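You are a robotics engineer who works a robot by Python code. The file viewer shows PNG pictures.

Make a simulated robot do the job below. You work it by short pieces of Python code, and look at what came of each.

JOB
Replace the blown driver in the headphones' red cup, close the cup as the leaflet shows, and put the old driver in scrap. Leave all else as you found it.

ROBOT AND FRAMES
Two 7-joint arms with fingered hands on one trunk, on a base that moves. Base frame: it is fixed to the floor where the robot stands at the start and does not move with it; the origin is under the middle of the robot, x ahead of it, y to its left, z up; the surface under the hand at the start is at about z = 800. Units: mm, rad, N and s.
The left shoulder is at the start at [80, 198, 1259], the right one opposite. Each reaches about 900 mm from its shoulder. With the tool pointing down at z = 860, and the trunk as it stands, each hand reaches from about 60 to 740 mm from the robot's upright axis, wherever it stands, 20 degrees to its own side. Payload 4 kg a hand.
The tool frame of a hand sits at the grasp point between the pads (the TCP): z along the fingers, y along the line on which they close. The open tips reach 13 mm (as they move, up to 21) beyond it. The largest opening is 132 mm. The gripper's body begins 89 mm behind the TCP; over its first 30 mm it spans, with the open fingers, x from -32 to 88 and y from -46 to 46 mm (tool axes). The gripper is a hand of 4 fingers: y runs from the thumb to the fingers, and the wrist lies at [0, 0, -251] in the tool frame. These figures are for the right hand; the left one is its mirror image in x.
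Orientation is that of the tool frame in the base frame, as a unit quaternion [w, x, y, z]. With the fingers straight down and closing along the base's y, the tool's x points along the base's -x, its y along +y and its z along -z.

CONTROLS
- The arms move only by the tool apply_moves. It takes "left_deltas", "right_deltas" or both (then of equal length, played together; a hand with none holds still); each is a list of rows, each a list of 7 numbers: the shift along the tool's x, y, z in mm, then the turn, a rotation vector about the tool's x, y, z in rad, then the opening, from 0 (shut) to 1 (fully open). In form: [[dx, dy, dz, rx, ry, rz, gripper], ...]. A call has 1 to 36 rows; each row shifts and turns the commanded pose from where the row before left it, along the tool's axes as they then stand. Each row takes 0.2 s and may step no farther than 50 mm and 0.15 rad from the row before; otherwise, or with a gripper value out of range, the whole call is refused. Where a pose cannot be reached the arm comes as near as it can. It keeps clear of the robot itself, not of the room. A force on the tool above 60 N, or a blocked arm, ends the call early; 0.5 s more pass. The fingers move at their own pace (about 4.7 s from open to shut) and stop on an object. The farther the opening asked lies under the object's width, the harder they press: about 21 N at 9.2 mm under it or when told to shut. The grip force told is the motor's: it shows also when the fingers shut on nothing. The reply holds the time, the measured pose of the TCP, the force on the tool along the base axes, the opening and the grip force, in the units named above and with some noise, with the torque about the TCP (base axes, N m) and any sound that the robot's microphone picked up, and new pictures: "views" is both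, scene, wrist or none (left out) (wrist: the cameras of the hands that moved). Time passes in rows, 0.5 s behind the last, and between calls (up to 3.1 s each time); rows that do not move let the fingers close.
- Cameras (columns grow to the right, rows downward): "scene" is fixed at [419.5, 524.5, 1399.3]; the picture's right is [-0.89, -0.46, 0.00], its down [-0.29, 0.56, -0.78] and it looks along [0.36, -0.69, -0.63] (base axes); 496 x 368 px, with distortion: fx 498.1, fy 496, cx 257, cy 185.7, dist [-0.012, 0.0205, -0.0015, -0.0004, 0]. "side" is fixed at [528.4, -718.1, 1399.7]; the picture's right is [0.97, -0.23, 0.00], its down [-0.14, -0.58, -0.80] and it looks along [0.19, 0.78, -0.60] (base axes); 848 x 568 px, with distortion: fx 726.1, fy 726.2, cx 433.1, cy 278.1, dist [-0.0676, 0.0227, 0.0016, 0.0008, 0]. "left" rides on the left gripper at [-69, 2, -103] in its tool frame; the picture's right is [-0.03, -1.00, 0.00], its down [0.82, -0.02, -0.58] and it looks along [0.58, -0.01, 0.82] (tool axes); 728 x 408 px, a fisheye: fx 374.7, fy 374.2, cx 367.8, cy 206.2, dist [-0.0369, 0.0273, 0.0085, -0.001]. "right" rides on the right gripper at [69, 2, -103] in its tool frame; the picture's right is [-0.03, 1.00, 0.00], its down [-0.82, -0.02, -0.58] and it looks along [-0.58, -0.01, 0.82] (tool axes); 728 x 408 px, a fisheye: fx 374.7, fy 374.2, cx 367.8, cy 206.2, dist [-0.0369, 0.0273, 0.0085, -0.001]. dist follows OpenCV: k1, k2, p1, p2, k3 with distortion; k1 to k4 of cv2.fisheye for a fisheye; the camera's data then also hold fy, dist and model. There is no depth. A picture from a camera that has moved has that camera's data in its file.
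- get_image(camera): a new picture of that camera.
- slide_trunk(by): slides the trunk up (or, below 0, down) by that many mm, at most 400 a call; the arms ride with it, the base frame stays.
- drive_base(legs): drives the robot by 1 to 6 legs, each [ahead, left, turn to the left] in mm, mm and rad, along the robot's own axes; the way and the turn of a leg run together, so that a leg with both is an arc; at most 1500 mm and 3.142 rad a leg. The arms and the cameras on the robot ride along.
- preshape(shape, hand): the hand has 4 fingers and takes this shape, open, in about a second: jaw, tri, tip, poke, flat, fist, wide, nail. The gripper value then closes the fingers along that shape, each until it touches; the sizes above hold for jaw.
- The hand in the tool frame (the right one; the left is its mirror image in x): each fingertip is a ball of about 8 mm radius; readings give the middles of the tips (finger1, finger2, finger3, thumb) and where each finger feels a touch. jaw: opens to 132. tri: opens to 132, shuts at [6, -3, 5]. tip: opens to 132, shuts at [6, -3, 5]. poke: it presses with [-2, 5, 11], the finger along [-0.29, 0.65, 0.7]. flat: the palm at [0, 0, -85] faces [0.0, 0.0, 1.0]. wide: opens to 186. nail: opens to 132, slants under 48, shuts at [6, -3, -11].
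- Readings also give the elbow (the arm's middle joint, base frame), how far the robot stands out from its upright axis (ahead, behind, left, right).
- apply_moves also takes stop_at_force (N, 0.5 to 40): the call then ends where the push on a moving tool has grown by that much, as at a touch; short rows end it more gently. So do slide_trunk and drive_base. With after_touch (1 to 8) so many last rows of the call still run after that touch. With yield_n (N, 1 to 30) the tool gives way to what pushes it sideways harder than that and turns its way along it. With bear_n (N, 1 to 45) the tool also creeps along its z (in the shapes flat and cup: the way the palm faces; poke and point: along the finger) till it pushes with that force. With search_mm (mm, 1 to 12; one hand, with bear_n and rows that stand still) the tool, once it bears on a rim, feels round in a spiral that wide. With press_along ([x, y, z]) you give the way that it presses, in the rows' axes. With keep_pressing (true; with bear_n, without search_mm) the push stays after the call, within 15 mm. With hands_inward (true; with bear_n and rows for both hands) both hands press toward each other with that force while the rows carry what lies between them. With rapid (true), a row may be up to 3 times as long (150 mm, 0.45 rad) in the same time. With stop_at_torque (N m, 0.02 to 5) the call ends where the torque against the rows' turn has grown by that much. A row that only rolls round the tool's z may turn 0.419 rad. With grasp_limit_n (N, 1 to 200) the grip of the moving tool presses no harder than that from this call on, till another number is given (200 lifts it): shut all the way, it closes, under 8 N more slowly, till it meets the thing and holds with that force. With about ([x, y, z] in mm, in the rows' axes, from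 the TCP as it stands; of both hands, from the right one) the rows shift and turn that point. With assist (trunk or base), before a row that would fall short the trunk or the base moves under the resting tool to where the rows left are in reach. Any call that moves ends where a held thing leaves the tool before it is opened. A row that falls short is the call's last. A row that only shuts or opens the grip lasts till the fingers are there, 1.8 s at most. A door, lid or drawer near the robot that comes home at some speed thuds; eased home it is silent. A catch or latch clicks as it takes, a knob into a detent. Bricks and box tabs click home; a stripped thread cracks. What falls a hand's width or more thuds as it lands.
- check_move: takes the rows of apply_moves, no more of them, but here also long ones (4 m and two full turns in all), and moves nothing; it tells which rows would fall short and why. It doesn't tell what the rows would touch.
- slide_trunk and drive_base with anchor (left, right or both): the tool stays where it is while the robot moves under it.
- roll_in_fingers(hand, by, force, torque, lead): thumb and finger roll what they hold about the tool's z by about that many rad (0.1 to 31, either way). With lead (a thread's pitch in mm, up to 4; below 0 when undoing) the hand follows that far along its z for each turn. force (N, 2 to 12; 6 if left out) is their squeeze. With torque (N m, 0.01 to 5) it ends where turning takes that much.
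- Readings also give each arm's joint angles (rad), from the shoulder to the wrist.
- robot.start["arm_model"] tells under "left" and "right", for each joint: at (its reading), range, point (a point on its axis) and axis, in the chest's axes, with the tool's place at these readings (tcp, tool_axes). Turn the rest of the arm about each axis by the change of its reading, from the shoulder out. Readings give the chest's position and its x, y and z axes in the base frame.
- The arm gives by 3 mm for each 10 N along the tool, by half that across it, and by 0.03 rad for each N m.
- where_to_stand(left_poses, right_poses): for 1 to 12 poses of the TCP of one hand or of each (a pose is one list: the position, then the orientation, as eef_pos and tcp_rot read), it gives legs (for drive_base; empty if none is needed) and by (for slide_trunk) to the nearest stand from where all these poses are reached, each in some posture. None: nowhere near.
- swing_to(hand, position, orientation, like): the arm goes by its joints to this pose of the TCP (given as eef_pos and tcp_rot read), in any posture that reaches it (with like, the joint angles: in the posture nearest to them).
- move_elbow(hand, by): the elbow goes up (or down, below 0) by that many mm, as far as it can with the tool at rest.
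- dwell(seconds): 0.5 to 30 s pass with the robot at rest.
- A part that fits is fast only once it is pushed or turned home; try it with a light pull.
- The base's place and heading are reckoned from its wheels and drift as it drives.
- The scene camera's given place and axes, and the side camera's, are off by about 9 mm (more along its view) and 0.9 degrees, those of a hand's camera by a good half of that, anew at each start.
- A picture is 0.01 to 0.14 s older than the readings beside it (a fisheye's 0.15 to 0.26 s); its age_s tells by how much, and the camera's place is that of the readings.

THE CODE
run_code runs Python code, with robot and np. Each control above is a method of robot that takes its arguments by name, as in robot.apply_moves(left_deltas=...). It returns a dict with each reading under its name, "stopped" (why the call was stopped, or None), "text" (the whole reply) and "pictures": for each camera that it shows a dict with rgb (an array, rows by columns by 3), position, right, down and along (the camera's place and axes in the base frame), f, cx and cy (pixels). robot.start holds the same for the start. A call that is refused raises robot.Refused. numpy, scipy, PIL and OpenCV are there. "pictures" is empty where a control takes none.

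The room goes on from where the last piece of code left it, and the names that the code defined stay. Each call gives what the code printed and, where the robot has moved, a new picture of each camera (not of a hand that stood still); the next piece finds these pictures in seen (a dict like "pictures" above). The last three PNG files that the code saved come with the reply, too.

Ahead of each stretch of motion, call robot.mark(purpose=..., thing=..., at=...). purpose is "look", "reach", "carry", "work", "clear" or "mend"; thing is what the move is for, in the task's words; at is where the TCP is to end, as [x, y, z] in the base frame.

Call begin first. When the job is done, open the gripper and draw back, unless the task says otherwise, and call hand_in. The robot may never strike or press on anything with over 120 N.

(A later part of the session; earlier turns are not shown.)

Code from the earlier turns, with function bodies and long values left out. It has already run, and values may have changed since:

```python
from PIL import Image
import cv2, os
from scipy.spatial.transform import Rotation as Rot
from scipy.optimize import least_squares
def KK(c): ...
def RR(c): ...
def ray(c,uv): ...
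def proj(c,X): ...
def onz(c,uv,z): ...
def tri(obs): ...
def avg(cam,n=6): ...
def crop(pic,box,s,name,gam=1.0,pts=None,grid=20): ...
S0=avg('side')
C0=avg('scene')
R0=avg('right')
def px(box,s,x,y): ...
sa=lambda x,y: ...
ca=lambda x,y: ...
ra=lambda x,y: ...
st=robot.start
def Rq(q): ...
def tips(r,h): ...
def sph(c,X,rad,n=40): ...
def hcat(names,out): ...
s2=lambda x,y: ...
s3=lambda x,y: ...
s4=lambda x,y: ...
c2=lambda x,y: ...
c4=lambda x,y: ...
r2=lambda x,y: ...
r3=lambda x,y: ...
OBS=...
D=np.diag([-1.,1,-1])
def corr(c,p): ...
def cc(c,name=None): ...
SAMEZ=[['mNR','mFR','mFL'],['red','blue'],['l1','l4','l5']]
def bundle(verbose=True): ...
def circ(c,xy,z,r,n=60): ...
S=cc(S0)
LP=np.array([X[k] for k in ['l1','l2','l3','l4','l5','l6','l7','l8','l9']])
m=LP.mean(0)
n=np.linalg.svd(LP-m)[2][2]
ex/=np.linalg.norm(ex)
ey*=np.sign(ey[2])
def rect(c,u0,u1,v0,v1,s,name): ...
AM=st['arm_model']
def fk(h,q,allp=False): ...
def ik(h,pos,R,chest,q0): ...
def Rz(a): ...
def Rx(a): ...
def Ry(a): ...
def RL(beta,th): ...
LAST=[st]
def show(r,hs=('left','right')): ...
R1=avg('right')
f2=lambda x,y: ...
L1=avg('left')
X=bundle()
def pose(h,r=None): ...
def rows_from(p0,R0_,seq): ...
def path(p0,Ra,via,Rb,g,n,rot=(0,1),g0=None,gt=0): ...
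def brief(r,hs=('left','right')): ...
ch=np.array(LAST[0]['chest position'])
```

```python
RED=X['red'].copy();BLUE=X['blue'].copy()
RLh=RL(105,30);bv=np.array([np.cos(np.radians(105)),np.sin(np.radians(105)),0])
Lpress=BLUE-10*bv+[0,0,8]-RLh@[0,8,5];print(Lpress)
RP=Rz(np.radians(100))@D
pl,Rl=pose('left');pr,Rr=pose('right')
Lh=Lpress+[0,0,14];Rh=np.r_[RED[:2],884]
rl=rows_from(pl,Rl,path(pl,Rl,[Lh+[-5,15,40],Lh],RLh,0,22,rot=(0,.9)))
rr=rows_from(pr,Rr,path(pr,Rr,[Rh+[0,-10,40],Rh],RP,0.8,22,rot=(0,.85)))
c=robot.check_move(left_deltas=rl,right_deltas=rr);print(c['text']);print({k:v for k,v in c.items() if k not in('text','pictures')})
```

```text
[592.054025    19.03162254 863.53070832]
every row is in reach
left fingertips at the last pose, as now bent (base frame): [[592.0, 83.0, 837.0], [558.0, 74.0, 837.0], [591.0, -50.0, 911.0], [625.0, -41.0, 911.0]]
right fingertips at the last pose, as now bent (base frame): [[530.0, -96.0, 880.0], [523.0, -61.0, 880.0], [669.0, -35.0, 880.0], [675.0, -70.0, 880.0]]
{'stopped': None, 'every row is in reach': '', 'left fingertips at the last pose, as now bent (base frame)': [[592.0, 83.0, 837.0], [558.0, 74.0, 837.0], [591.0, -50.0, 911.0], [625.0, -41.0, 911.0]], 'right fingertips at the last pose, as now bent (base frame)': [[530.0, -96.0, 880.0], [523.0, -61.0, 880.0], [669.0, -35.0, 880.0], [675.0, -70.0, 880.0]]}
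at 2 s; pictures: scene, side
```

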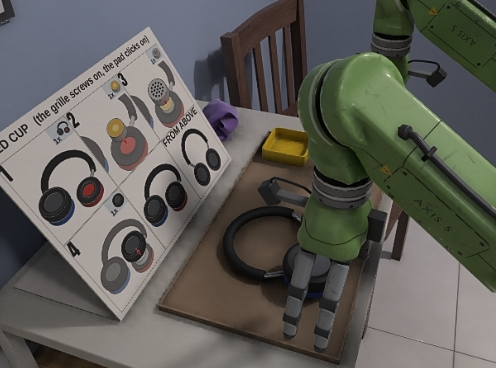

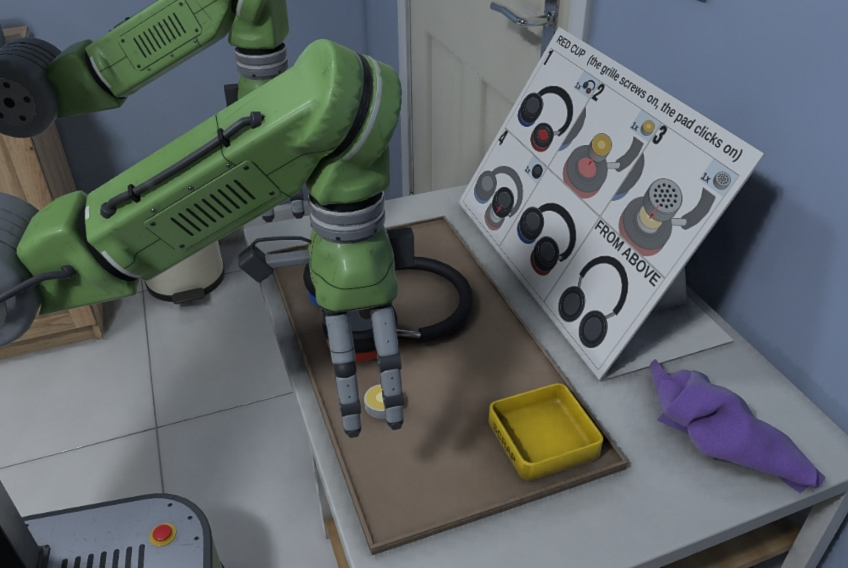

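```python
rl=rows_from(pl,Rl,path(pl,Rl,[Lh+[-5,15,40],Lh],RLh,0,24,rot=(0,.9)))
rr=rows_from(pr,Rr,path(pr,Rr,[Rh+[0,-10,40],Rh],RP,0.8,24,rot=(0,.85)))
robot.mark(purpose='reach',thing="red cup's pad (left hand: blue cup, to steady the headphones)",at=Rh.tolist())
r=brief(robot.apply_moves(left_deltas=rl,right_deltas=rr))
R2=avg('right');R2['name']='right';L2=avg('left');L2['name']='left'
def ov(c,items): 
    k=cc(c);return np.vstack([circ(k,xy,z,rad) for xy,z,rad in items])
it=[(RED,RED[2],27),(RED,845,43),(BLUE,BLUE[2],27),(BLUE,845,43),(X['drv'],X['drv'][2],20)]
crop(R2,(0,0,728,408),2,'a.png',0.6,ov(R2,it[:4]));crop(L2,(0,0,728,408),2,'b.png',0.6,ov(L2,it))
```

```text
clock: 7.7
left_eef_pos: [591.8, 19.4, 878.0]
left_tcp_rot: [0.034, -0.127, 0.958, -0.255]
left_contact_force: [0.2, 0.4, 0.5]
left_torque: [0.03, 0.0, 0.04]
left_width: 0.1
left_finger_force: 2.7
left_fingertips: [[-18.4, 6.2, 4.9], [17.8, 6.0, 4.6], [17.9, -5.7, 5.5], [-18.1, -7.6, 5.4]]
left_joint angles: [-0.15, -0.134, 0.756, 1.452, 2.798, 2.285, -1.805]
right_eef_pos: [599.3, -65.6, 885.7]
right_tcp_rot: [-0.001, 0.766, -0.643, 0.001]
right_contact_force: [0.5, 0.2, 0.2]
right_torque: [0.01, 0.0, 0.0]
right_width: 104.6
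right_finger_force: 0.1
right_fingertips: [[18.0, 59.4, 4.9], [-17.7, 59.7, 5.6], [-18.0, -60.5, 4.8], [17.5, -61.1, 5.8]]
right_joint angles: [-0.3, -0.159, 1.407, 0.634, 2.232, 2.396, -0.785]
left joints allow a turn about the tool's z of: [1.222, -4.887]
right joints allow a turn about the tool's z of: [4.189, -2.269]
chest position: [93.7, 0.6, 1263.0]
stopped: None
at 8 s; pictures: scene, right, left, side, a.png, b.png
```

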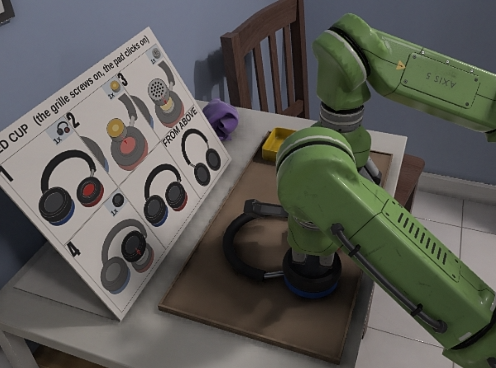

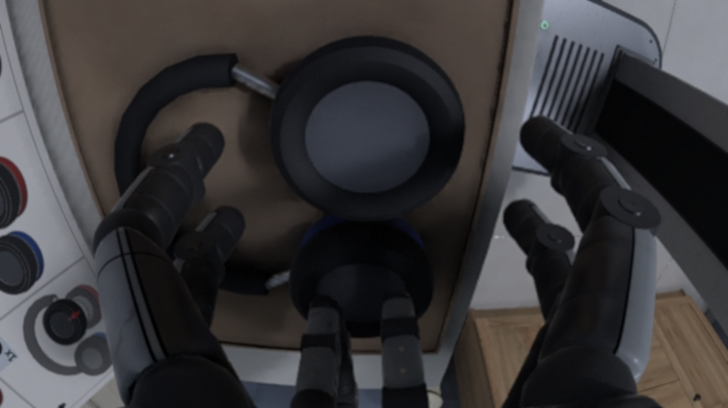

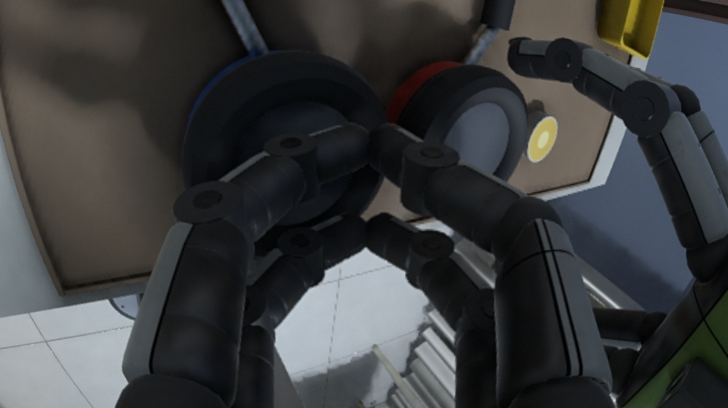

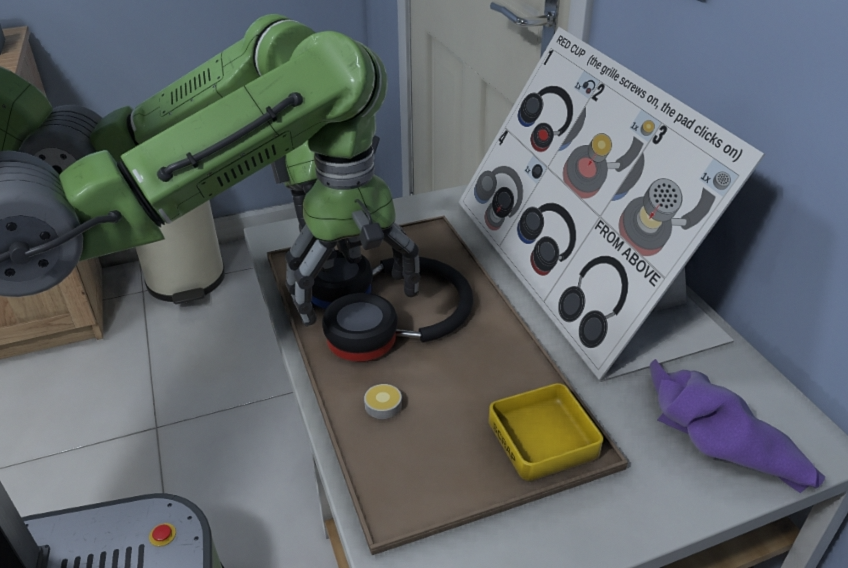

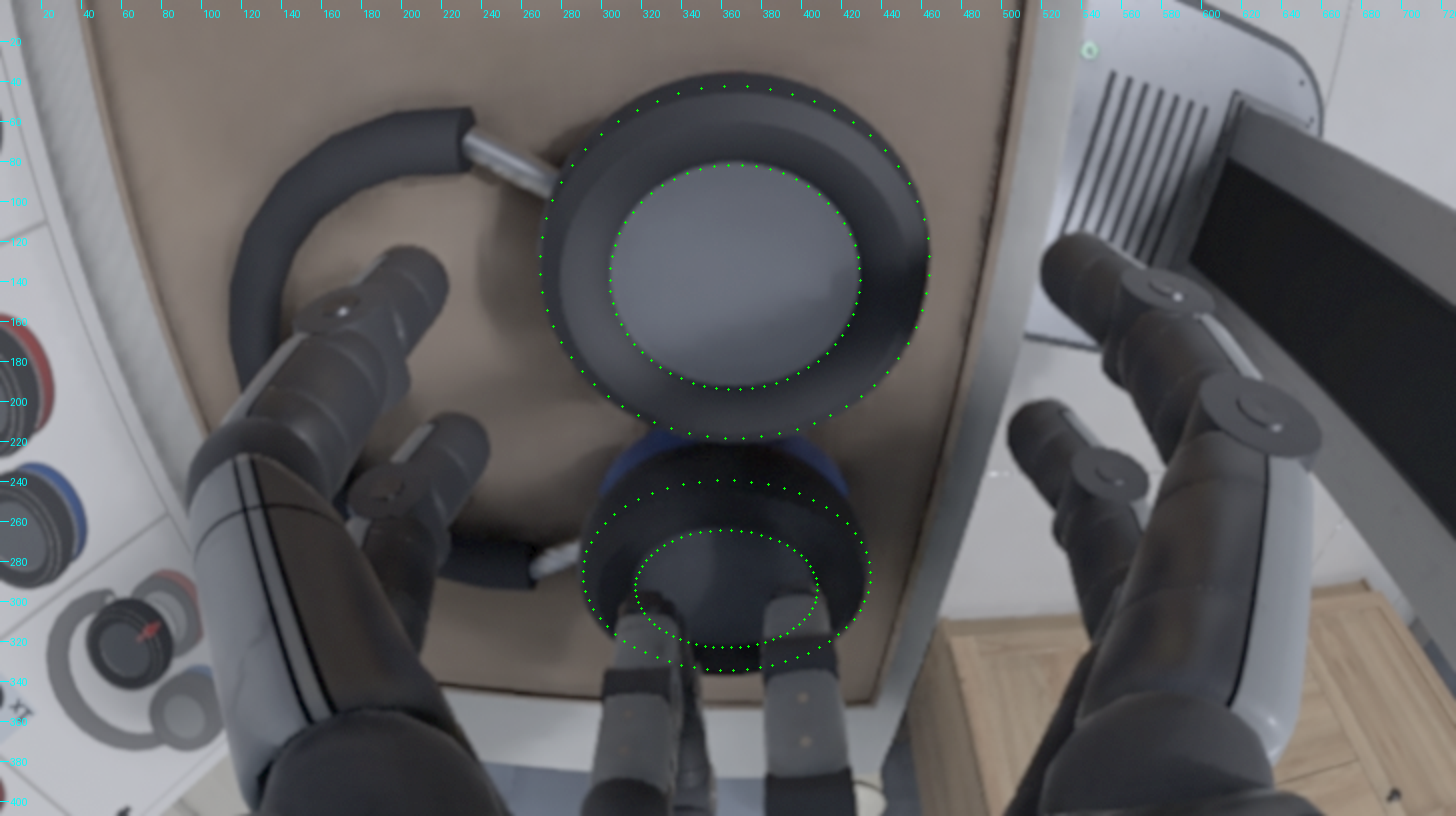

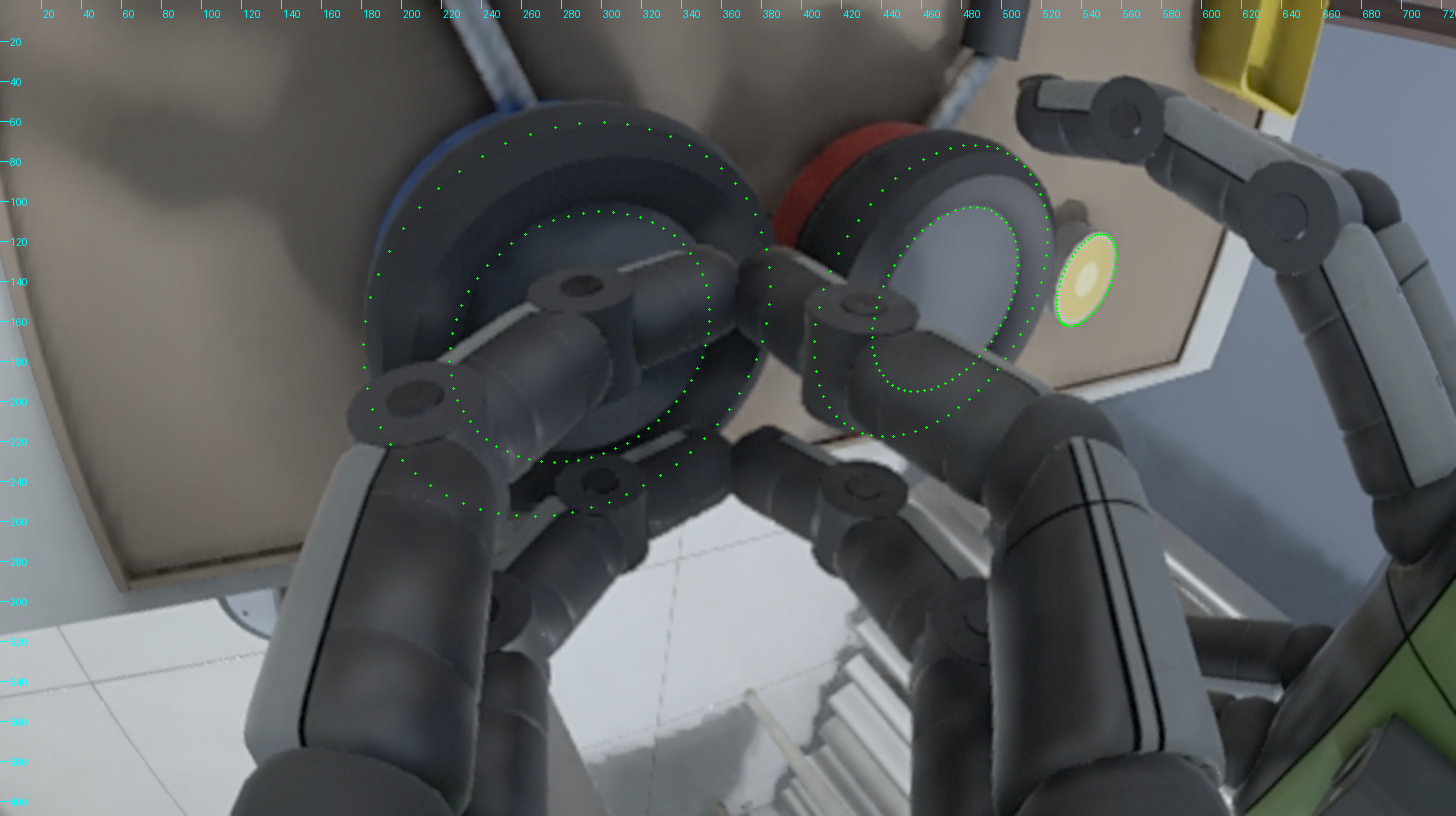

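```python
def line(p0,Ra,p1,Rb,g,n):
    rv=Rot.from_matrix(Rb@Ra.T).as_rotvec()
    return [(p0+(np.array(p1)-p0)*i/n,Rot.from_rotvec(rv*i/n).as_matrix()@Ra,g) for i in range(1,n+1)]
pl,Rl=pose('left')
robot.mark(purpose='work',thing='headphones (hold down at the blue cup)',at=Lpress.tolist())
r=brief(robot.apply_moves(left_deltas=rows_from(pl,Rl,line(pl,Rl,Lpress-[0,0,5],Rl,0,7)),stop_at_force=4),['left'])
pl,Rl=pose('left')
if r['stopped']:
    r=brief(robot.apply_moves(left_deltas=[[0,0,0,0,0,0,0]]*6,bear_n=25,press_along=(Rl.T@[0,0,-1.]).tolist(),keep_pressing=True))
```

```text
clock: 9.8
left_eef_pos: [591.3, 17.8, 864.4]
left_tcp_rot: [0.034, -0.127, 0.958, -0.255]
left_contact_force: [0.3, -0.5, 0.7]
left_torque: [0.03, 0.0, 0.01]
left_width: 0.3
left_finger_force: 3.5
left_fingertips: [[-18.4, 6.2, 4.9], [18.7, 4.4, 4.2], [17.8, -7.4, 4.9], [-18.1, -7.6, 5.4]]
left_joint angles: [-0.15, -0.136, 0.726, 1.45, 2.826, 2.236, -1.787]
left joints allow a turn about the tool's z of: [1.222, -4.712]
chest position: [93.8, 0.5, 1263.0]
stopped in row 7 (left hand): the force on the tool changed by as much as was asked; the commanded pose now lies on the row's line, as far along as the tool got
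stopped: stopped in row 7 (left hand): the force on the tool changed by as much as was asked; the commanded pose now lies on the row's line, as far along as the tool got
clock: 11.4
left_eef_pos: [591.4, 20.9, 858.8]
left_tcp_rot: [0.036, -0.124, 0.957, -0.261]
left_contact_force: [-3.9, 5.4, 24.9]
left_mean force: [-2.09, 4.04, 17.06]
left_still pressing with: 25
left_torque: [-0.18, 0.2, -0.09]
left_width: 3.0
left_finger_force: 5.0
left_fingertips: [[-17.8, 3.7, 2.6], [18.6, 0.5, 0.4], [17.3, -10.4, 4.7], [-18.0, -8.2, 4.7]]
left_touch: [-, [22.5, -1.4, 5.9], [18.8, -8.2, 12.2], -]
left_joint angles: [-0.141, -0.131, 0.702, 1.445, 2.862, 2.196, -1.784]
right_eef_pos: [597.6, -64.8, 885.6]
right_tcp_rot: [-0.001, 0.766, -0.643, 0.002]
right_contact_force: [0.5, -0.9, -0.4]
right_mean force: [0.05, 0.12, -0.09]
right_torque: [0.0, 0.01, 0.01]
right_width: 104.6
right_finger_force: 0.0
right_fingertips: [[18.0, 59.4, 4.9], [-17.7, 59.7, 5.6], [-18.0, -60.5, 4.8], [17.5, -61.1, 5.8]]
right_joint angles: [-0.3, -0.155, 1.401, 0.632, 2.234, 2.395, -0.785]
left joints allow a turn about the tool's z of: [1.222, -4.712]
chest position: [91.8, 2.2, 1262.6]
stopped: None
at 11 s; pictures: scene, left, side
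```

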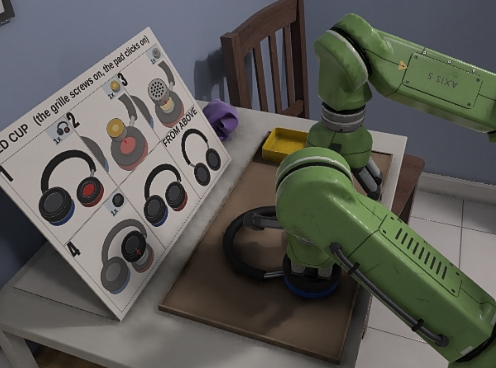

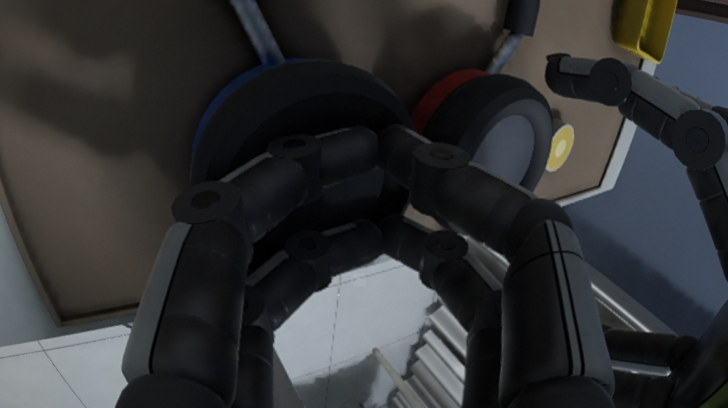

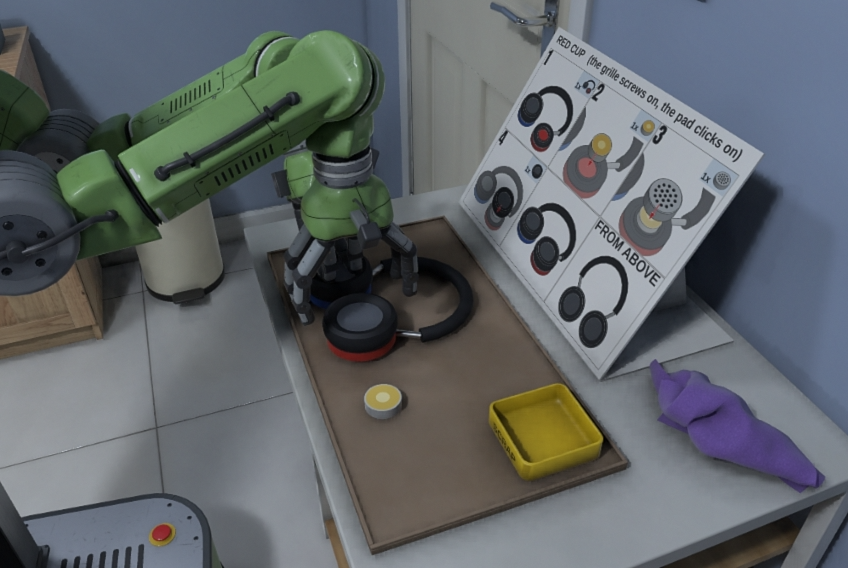

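```python
from scipy.ndimage import map_coordinates, gaussian_filter
def fitc(c,xy,z,rad,sign=-1,w=4,az=(0,360),chan=None,fixr=False,it=3,ret=False):
    """fit circle at height z; sign=-1: brighter inside"""
    k=cc(c);a=c['rgb'].astype(float);g=gaussian_filter(a.mean(2) if chan is None else a@np.array(chan),0.7)
    p=np.array([xy[0],xy[1],rad],float);t=np.radians(np.linspace(az[0],az[1],90,endpoint=False))
    for j in range(it):
        rs=np.arange(-w,w+.01,.1)+p[2]
        Y=np.stack([p[0]+np.outer(np.cos(t),rs),p[1]+np.outer(np.sin(t),rs),np.full((len(t),len(rs)),z)],-1)
        u=proj(k,Y.reshape(-1,3));v=map_coordinates(g,[u[:,1],u[:,0]],order=3,mode='nearest').reshape(len(t),-1)
        d=np.gradient(v,axis=1);d=np.abs(d) if sign==0 else sign*d;i=d.argmax(1);E=Y[np.arange(len(t)),i]
        s=least_squares(lambda q:np.r_[np.hypot(E[:,0]-q[0],E[:,1]-q[1])-(rad if fixr else q[2]),1e-3*(q[2]-rad)],p,loss='cauchy',f_scale=.25);p=s.x;w=max(1.2,w/2)
    out=(p.round(2),round(float(np.median(abs(s.fun))),2))
    return out+(proj(k,E),) if ret else out
def A(n,k=6):
    c=avg(n,k);c['name']=n;return c
R3=A('right');S3=A('side')
for c in (R2,R3,S0,S3): print(c['name'],c['position'].round(1),fitc(c,RED,RED[2],27))
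for i in range(4):print(robot.get_image(camera='right')['pictures']['right']['position'])
print('band end',tri([(cc(R2),f2(468,141)),(cc(S0),sa(785,603)),(cc(C0),ca(580,308))]))
it=[(RED,RED[2],27),(RED,850,35),(RED,847,41),(RED,840,43),(RED,830,42),(RED,826,41),(RED,816,41)]
crop(L2,(370,40,540,200),7,'a.png',0.55,ov(L2,it));crop(R1,(530,60,700,200),7,'b.png',0.55,ov(R1,it))
```

```text
right [ 609.9 -134.4  989.4] (array([601.91, -66.85,  26.78]), 0.0)
right [ 608.  -134.   988.5] (array([602.22, -68.01,  26.47]), 0.0)
side [ 528.4 -718.1 1399.7] (array([601.59, -66.01,  26.72]), 0.18)
side [ 528.4 -718.1 1399.7] (array([601.73, -66.37,  26.69]), 0.2)
[ 608.  -134.   988.5]
[ 608.  -134.   988.5]
[ 608.  -134.   988.5]
[ 608.  -134.   988.5]
band end (array([670.6, -83.1, 817.7]), [array([ 0.8, -0.3]), array([-0.1, -0.1]), array([-0.2, -0.1])])
at 11 s; pictures: a.png, b.png
```

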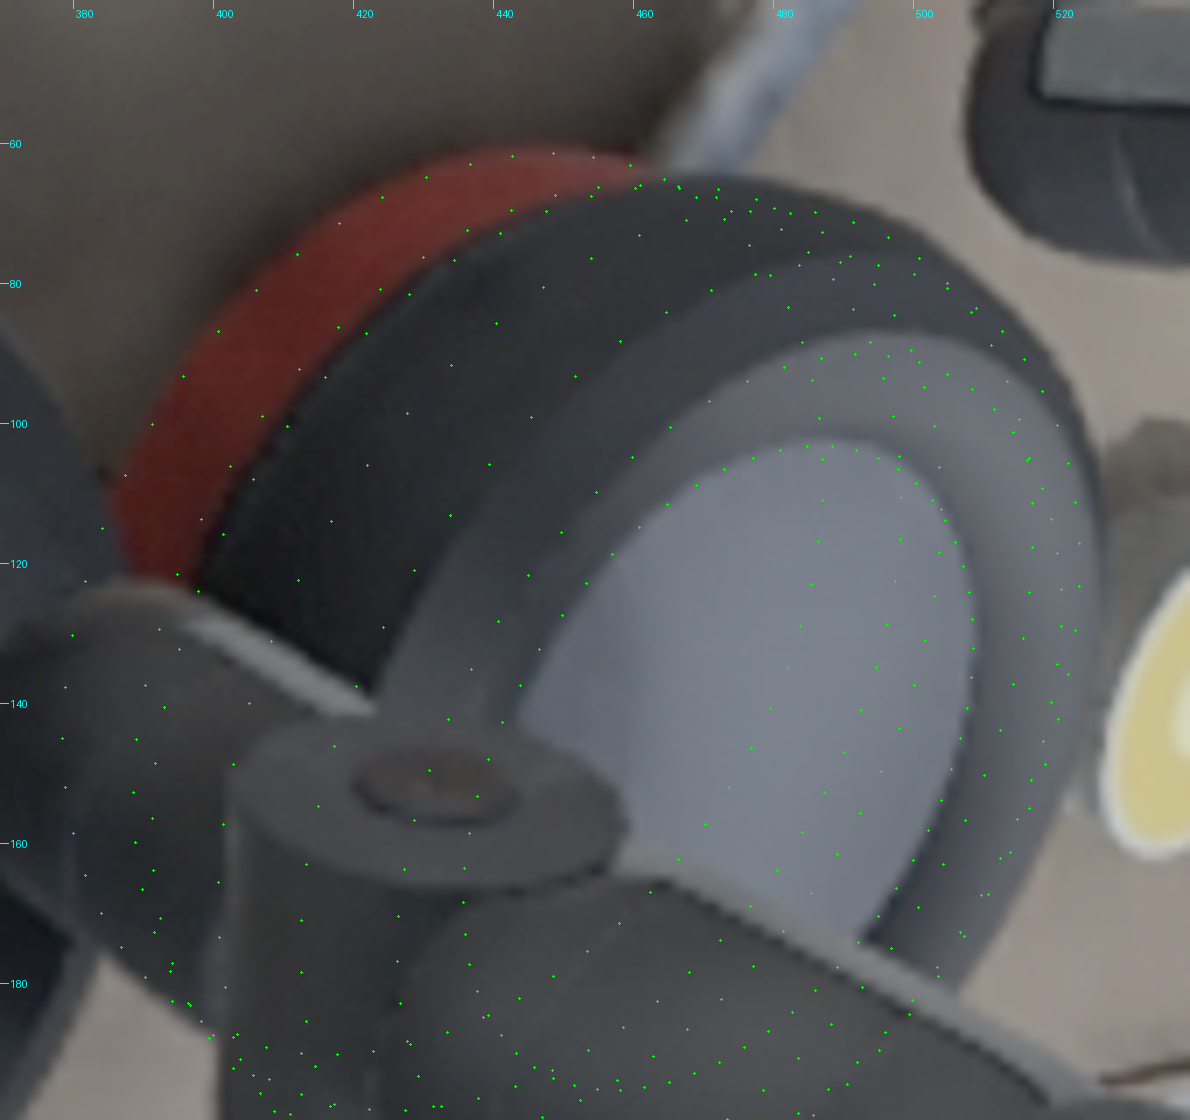

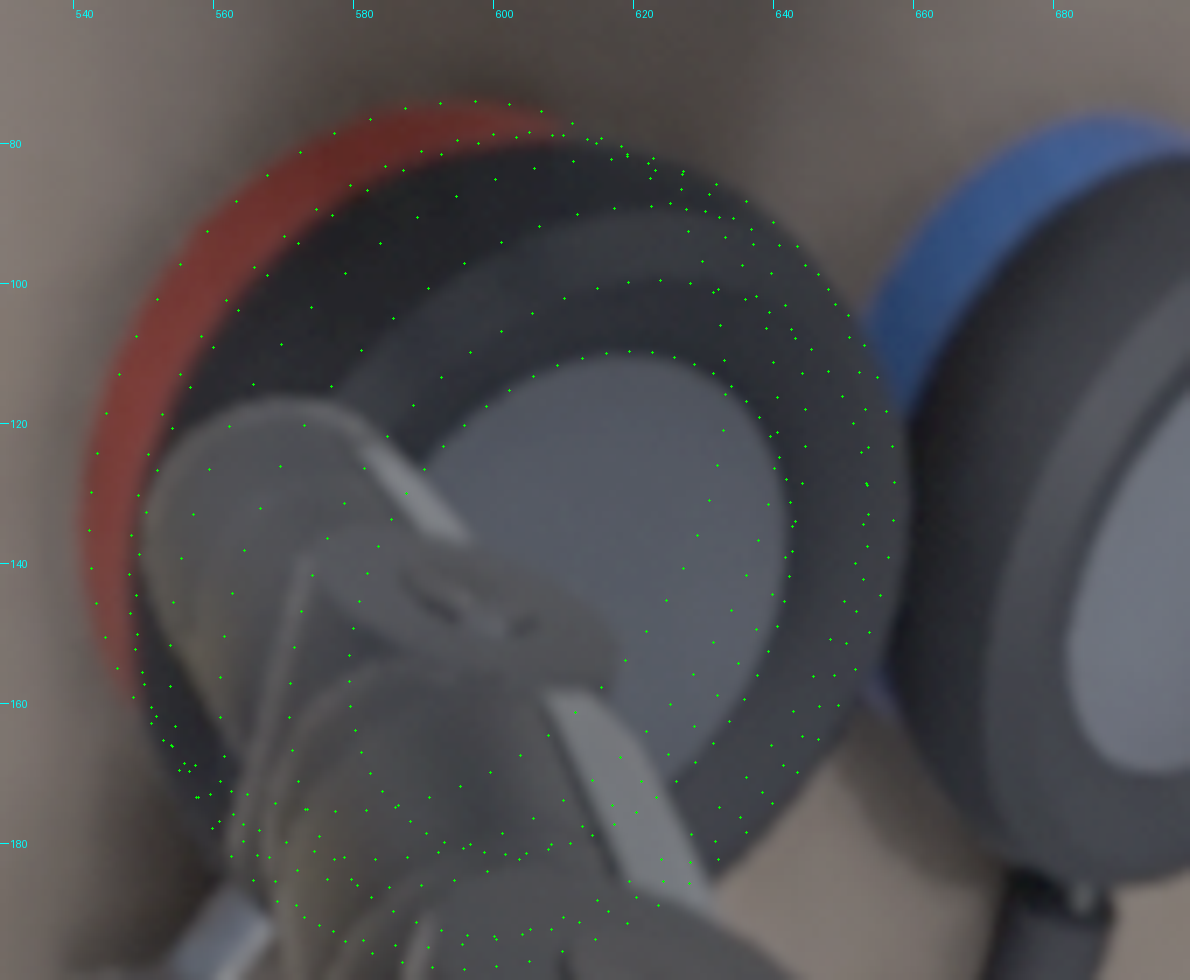

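```python
RED=np.array([602.0,-67.3,847.2])
pr,Rr=pose('right');G=np.r_[RED[:2],843]
robot.mark(purpose='reach',thing="red cup's pad",at=G.tolist())
seq=path(pr,Rr,[G+[0,0,20],G],RP,0.72,7)+[(G,RP,0.45)]*3
r=brief(robot.apply_moves(right_deltas=rows_from(pr,Rr,seq)))
```

```text
clock: 14.8
left_eef_pos: [592.6, 21.0, 859.3]
left_tcp_rot: [0.035, -0.123, 0.956, -0.263]
left_contact_force: [-1.1, 6.7, 23.8]
left_mean force: [-1.8, 6.22, 24.14]
left_still pressing with: 25
left_torque: [-0.27, 0.28, -0.17]
left_width: 0.1
left_finger_force: 4.7
left_fingertips: [[-18.1, 2.6, 4.4], [17.6, 0.0, 2.9], [17.7, -10.0, 5.7], [-18.0, -8.2, 4.7]]
left_touch: [-, [20.6, -2.2, 7.1], -, -]
left_joint angles: [-0.138, -0.117, 0.689, 1.459, 2.852, 2.224, -1.798]
right_eef_pos: [601.9, -70.0, 842.6]
right_tcp_rot: [-0.001, 0.766, -0.643, 0.001]
right_contact_force: [-2.6, -0.1, -0.7]
right_mean force: [-2.74, -0.15, -0.09]
right_torque: [0.02, 0.01, -0.08]
right_width: 71.7
right_finger_force: 20.6
right_fingertips: [[18.5, 43.2, 4.8], [-17.9, 42.0, 5.2], [-18.6, -44.2, 5.6], [18.6, -45.0, 4.9]]
right_touch: [[17.1, 38.7, 4.8], [-16.6, 38.0, 4.7], [-16.7, -40.8, 4.6], [17.3, -40.6, 5.2]]
right_joint angles: [-0.293, -0.141, 1.292, 0.651, 2.323, 2.264, -0.702]
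right joints allow a turn about the tool's z of: [4.189, -2.443]
chest position: [90.8, 1.9, 1259.9]
stopped: None
at 15 s; pictures: scene, right, left, side
```

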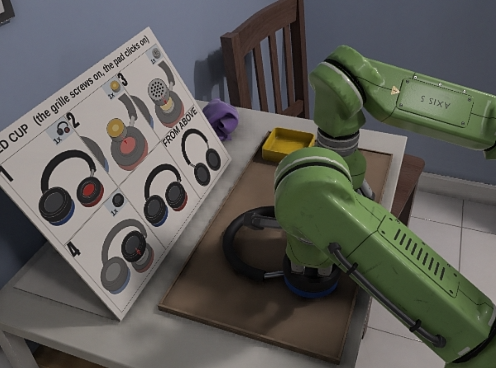

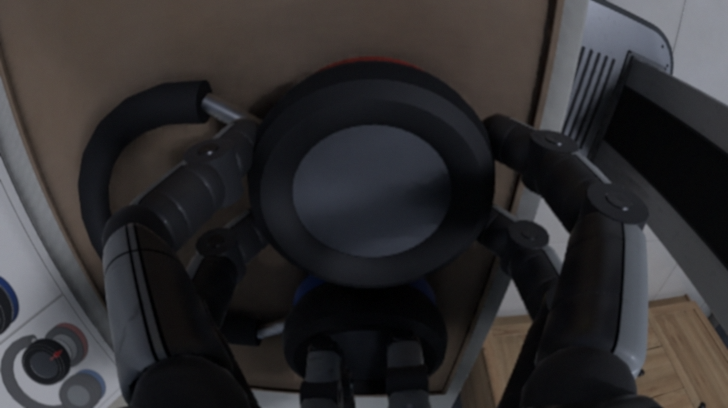

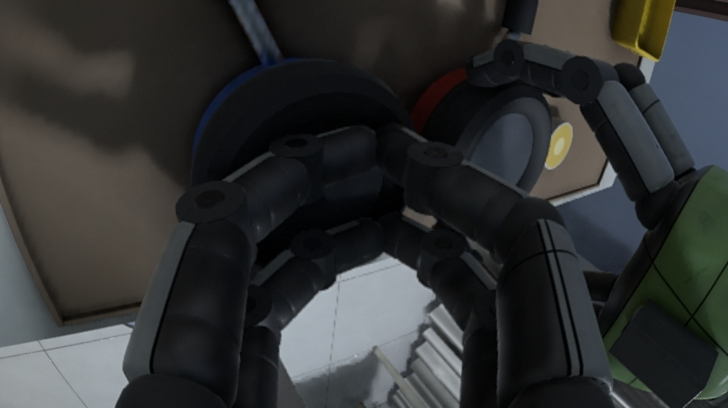

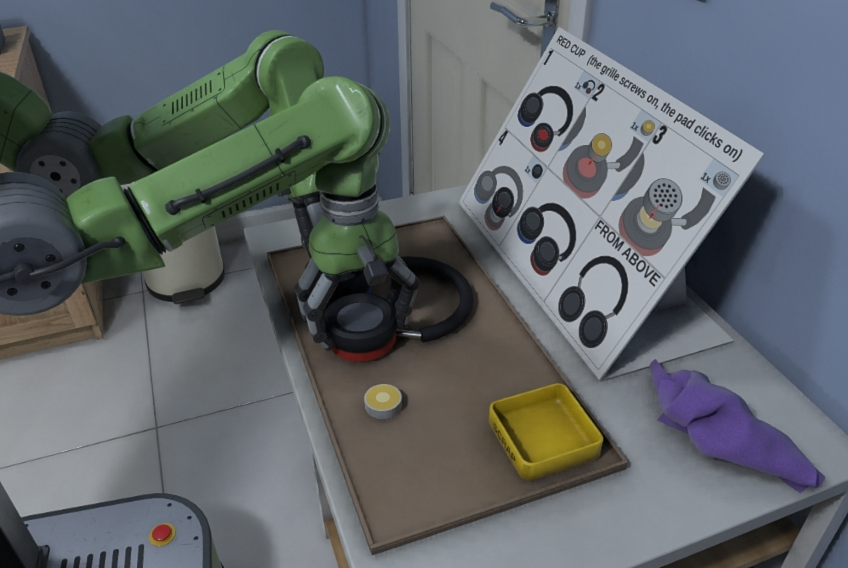

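```python
R4=A('right');S4=A('side')
for c in (R4,S4): print(c['name'],fitc(c,RED,RED[2],27))
PADGRIP=pose('right')
robot.mark(purpose='work',thing="red cup's pad (pull off)",at=[602,-70,853])
r=brief(robot.apply_moves(right_deltas=[[0,0,-2,0,0,0,0.45]]*5,stop_at_force=20))
```

```text
right (array([602.16, -66.09,  26.76]), 0.08)
side (array([601.98, -66.25,  26.75]), 0.22)
clock: 16.9
left_eef_pos: [592.7, 21.0, 859.3]
left_tcp_rot: [0.035, -0.123, 0.956, -0.263]
left_contact_force: [-0.6, 5.9, 23.6]
left_still pressing with: 25
left_torque: [-0.26, 0.27, -0.15]
left_width: 0.1
left_finger_force: 4.7
left_fingertips: [[-18.1, 2.6, 4.4], [17.6, 0.0, 2.9], [18.0, -11.3, 5.7], [-18.0, -8.2, 4.7]]
left_touch: [-, [21.0, -2.4, 7.2], -, -]
left_joint angles: [-0.138, -0.117, 0.689, 1.459, 2.852, 2.224, -1.798]
right_eef_pos: [604.2, -68.0, 850.6]
right_tcp_rot: [-0.001, 0.767, -0.641, 0.002]
right_contact_force: [-2.2, 1.3, -0.7]
right_torque: [-0.01, 0.03, 0.02]
right_width: 71.8
right_finger_force: 20.8
right_fingertips: [[18.5, 43.2, 4.8], [-17.9, 42.0, 5.2], [-18.6, -44.2, 5.6], [18.6, -45.0, 4.9]]
right_touch: [[17.1, 39.1, 4.8], [-16.6, 38.3, 5.7], [-17.0, -40.4, 5.0], [17.3, -39.7, 4.9]]
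right_joint angles: [-0.29, -0.133, 1.312, 0.639, 2.306, 2.29, -0.724]
right joints allow a turn about the tool's z of: [4.189, -2.443]
chest position: [91.0, 1.9, 1259.9]
heard: pop
stopped: None
at 17 s; pictures: scene, right, side
```

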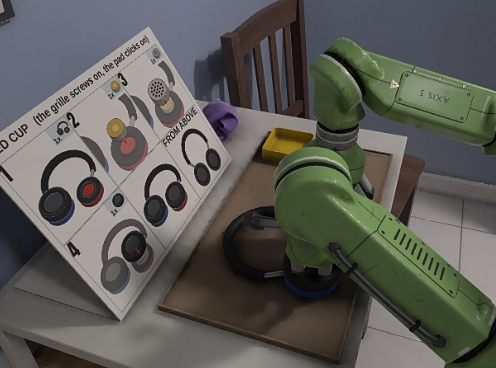

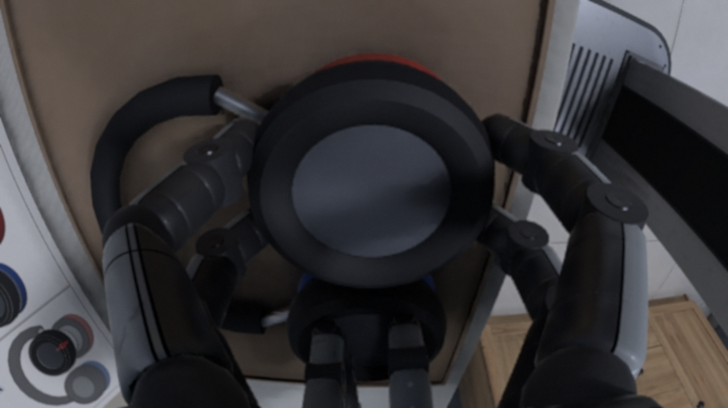

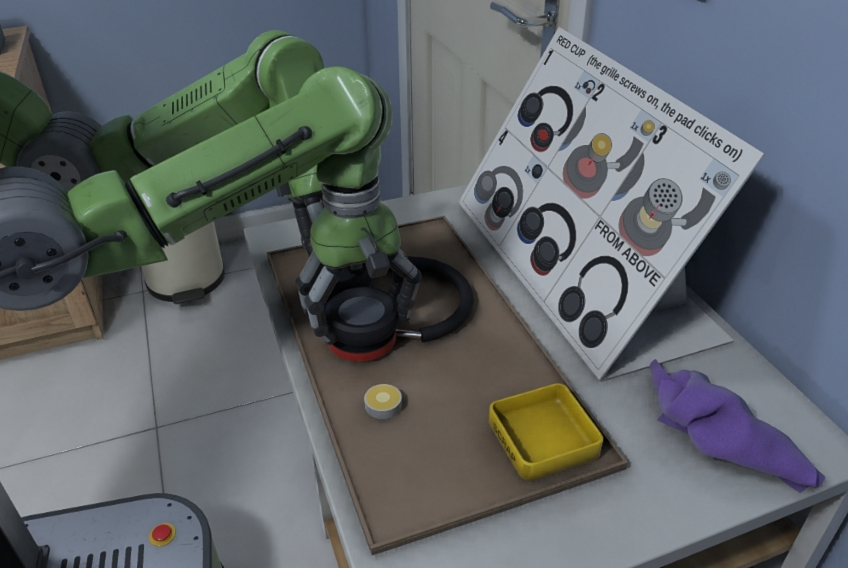

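```python
CT_R=RR(R0)@D   # camera axes in tool frame
def campose(c):
    Rt=RR(c).T@CT_R;U,_,Vt=np.linalg.svd(Rt);Rt=U@Vt
    return c['position']-Rt@np.array([69.3,1.9,-103.4]),Rt
def intool(c,Y):
    p,R=campose(c);return (R.T@(np.array(Y)-p)).round(2)
print(R4['position'],campose(R4)[0],intool(R4,[602.16,-66.09,847.2]))
print(campose(seen['right'])[0]);R5=A('right');print(campose(R5)[0])
print(campose(R2)[0],campose(R3)[0])
```

```text
[ 611.9 -134.6  948.1] [601.7625817  -66.47559249 844.39870854] [-0.3  -0.46 -2.8 ]
[604.44320476 -66.99422651 852.15214594]
[604.44320476 -66.99422651 852.15214594]
[599.74300443 -65.90797911 885.9430596 ] [597.948738   -65.64185512 884.94423646]
at 17 s; pictures: none, as the robot has not moved
```

```python
def now():
    return campose(robot.get_image(camera='right')['pictures']['right'])
def go(seq,**kw):
    p,R=now()
    return robot.apply_moves(right_deltas=rows_from(p,R,seq),**kw)
def rep(r):
    LAST[0]=r
    ks=['right_eef_pos','right_contact_force','right_mean force','right_torque','right_width','right_finger_force','right_fingertips','right_touch','left_contact_force','left_still pressing with','heard']
    for k in ks:
        if k in r: print(' ',k,r[k])
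    known=[l for l in r['text'].split('\n') if not (l.startswith('left') or l.startswith('right_') or l.startswith('chest') or l.startswith('trunk') or l.startswith('stands') or l.startswith('robot x') or l.startswith('heard'))]
    p,R=now();print(' ',known);print('  campose',p.round(1),'rot',np.degrees(Rot.from_matrix(R@D.T).as_rotvec()).round(1),'q',r['right_joint angles']);return r
p,R=now()
PADSPOT=np.array([630,-272,825.])
robot.mark(purpose='carry',thing="red cup's pad (set aside on the mat)",at=PADSPOT.tolist())
up=np.r_[602.5,-66.8,866]
seq=line(p,R,up,RP,0.45,3)+path(up,RP,[up+[0,0,22],PADSPOT+[0,0,75],PADSPOT+[0,0,8]],RP,0.45,13)
r=rep(go(seq,views='wrist'));print(campose(r['pictures']['right'])[0])
p,R=now()
r=rep(go(line(p,R,p-[0,0,14],R,0.45,7),stop_at_force=2.5,views='wrist'));print(campose(r['pictures']['right'])[0])
```

```text
right_eef_pos [629.8, -272.5, 833.4]
  right_contact_force [0.7, 0.0, 1.4]
  right_torque [-0.02, -0.03, 0.04]
  right_width 72.5
  right_finger_force 21.2
  right_fingertips [[18.5, 43.2, 4.8], [-18.5, 41.5, 4.7], [-18.6, -44.2, 5.6], [19.3, -46.5, 4.5]]
  right_touch [[17.1, 37.9, 4.5], [-16.6, 36.7, 5.3], [-17.5, -39.7, 4.5], [19.0, -40.5, 5.2]]
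  left_contact_force [-3.0, 6.6, 24.5]
  left_still pressing with 25
  ['clock: 20.7', "right joints allow a turn about the tool's z of: [4.538, -1.92]"]
  campose [ 628.5 -273.3  834.3] rot [ -0.1   0.6 100.2] q [0.162, -0.063, 1.258, 0.56, 2.365, 2.189, -1.112]
[ 628.49870457 -273.25224763  834.32958166]
  right_eef_pos [630.0, -272.9, 833.7]
  right_contact_force [0.4, 0.5, 1.0]
  right_torque [0.0, -0.05, 0.01]
  right_width 72.8
  right_finger_force 20.6
  right_fingertips [[18.5, 43.2, 4.8], [-18.5, 41.5, 4.7], [-18.6, -44.2, 5.6], [19.3, -46.5, 4.5]]
  right_touch [[16.6, 38.0, 4.2], [-16.3, 37.6, 4.6], [-16.3, -39.7, 5.3], [17.3, -41.5, 4.5]]
  left_contact_force [-2.1, 7.2, 24.1]
  left_still pressing with 25
  ['clock: 21.6', "right joints allow a turn about the tool's z of: [4.538, -1.92]", "stopped in row 2 (right hand): the force on the tool changed by as much as was asked; the commanded pose now lies on the row's line, as far along as the tool got"]
  campose [ 628.8 -273.7  834.5] rot [ -0.1   0.6 100.2] q [0.162, -0.061, 1.257, 0.559, 2.365, 2.19, -1.114]
[ 628.80999685 -273.67546651  834.51325689]
at 22 s; pictures: scene, right, side
```

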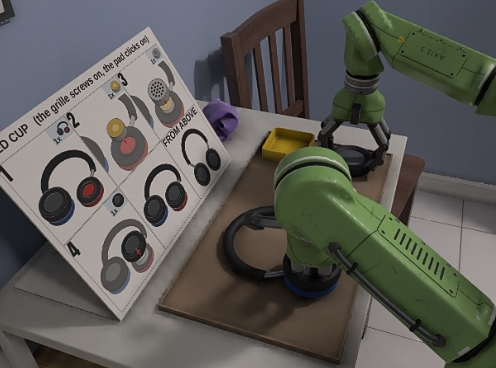

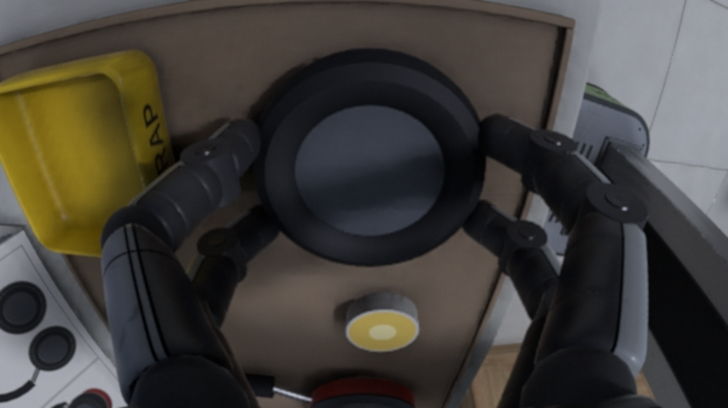

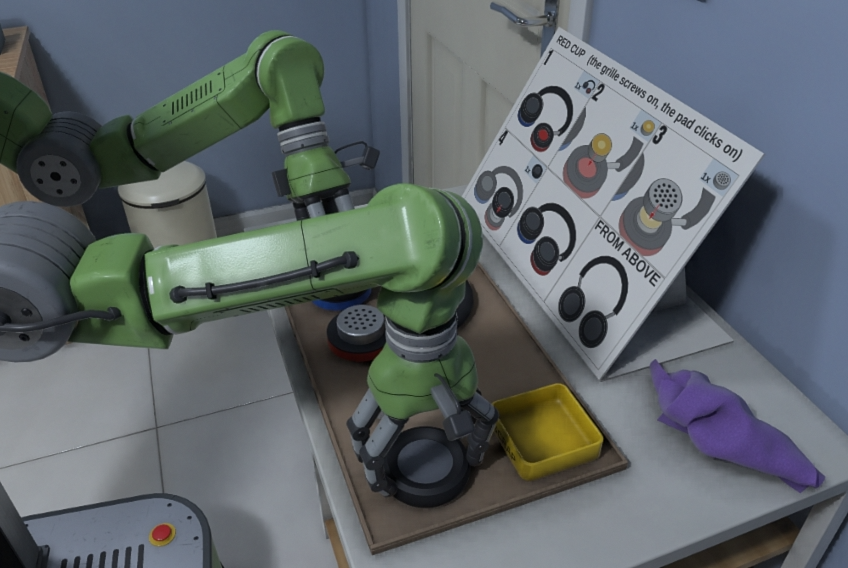

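```python
R6=A('right');S6=A('side');L6=A('left')
for z in (826,828,830): print(z,fitc(R6,[630,-272],z,26.75),fitc(S6,[630,-272],z,26.75))
GR=np.array([602,-66.3])
it=[(GR,844,27),(GR,828,27),(GR,827,41),(GR,816,41)]
crop(S6,(310,290,400,380),7,'t1.png',0.6,ov(S6,it));crop(S6,(360,410,490,520),6,'t2.png',0.6,ov(S6,[([630,-272],828,26.75)]));hcat(['t1.png','t2.png'],'a.png')
crop(L6,(400,50,590,220),6,'b.png',0.55,ov(L6,it))
crop(R6,(180,20,560,408),3,'c.png',0.55,ov(R6,[([630,-272],828,26.75),(X['drv'],822.5,20)]))
```

```text
826 (array([ 630.04, -274.95,   27.03]), 0.1) (array([ 631.58, -273.57,   27.01]), 0.19)
828 (array([ 630.26, -276.11,   26.56]), 0.1) (array([ 631.23, -275.16,   26.91]), 0.2)
830 (array([ 630.49, -277.27,   26.09]), 0.1) (array([ 630.89, -276.74,   26.83]), 0.18)
at 22 s; pictures: a.png, b.png, c.png
```

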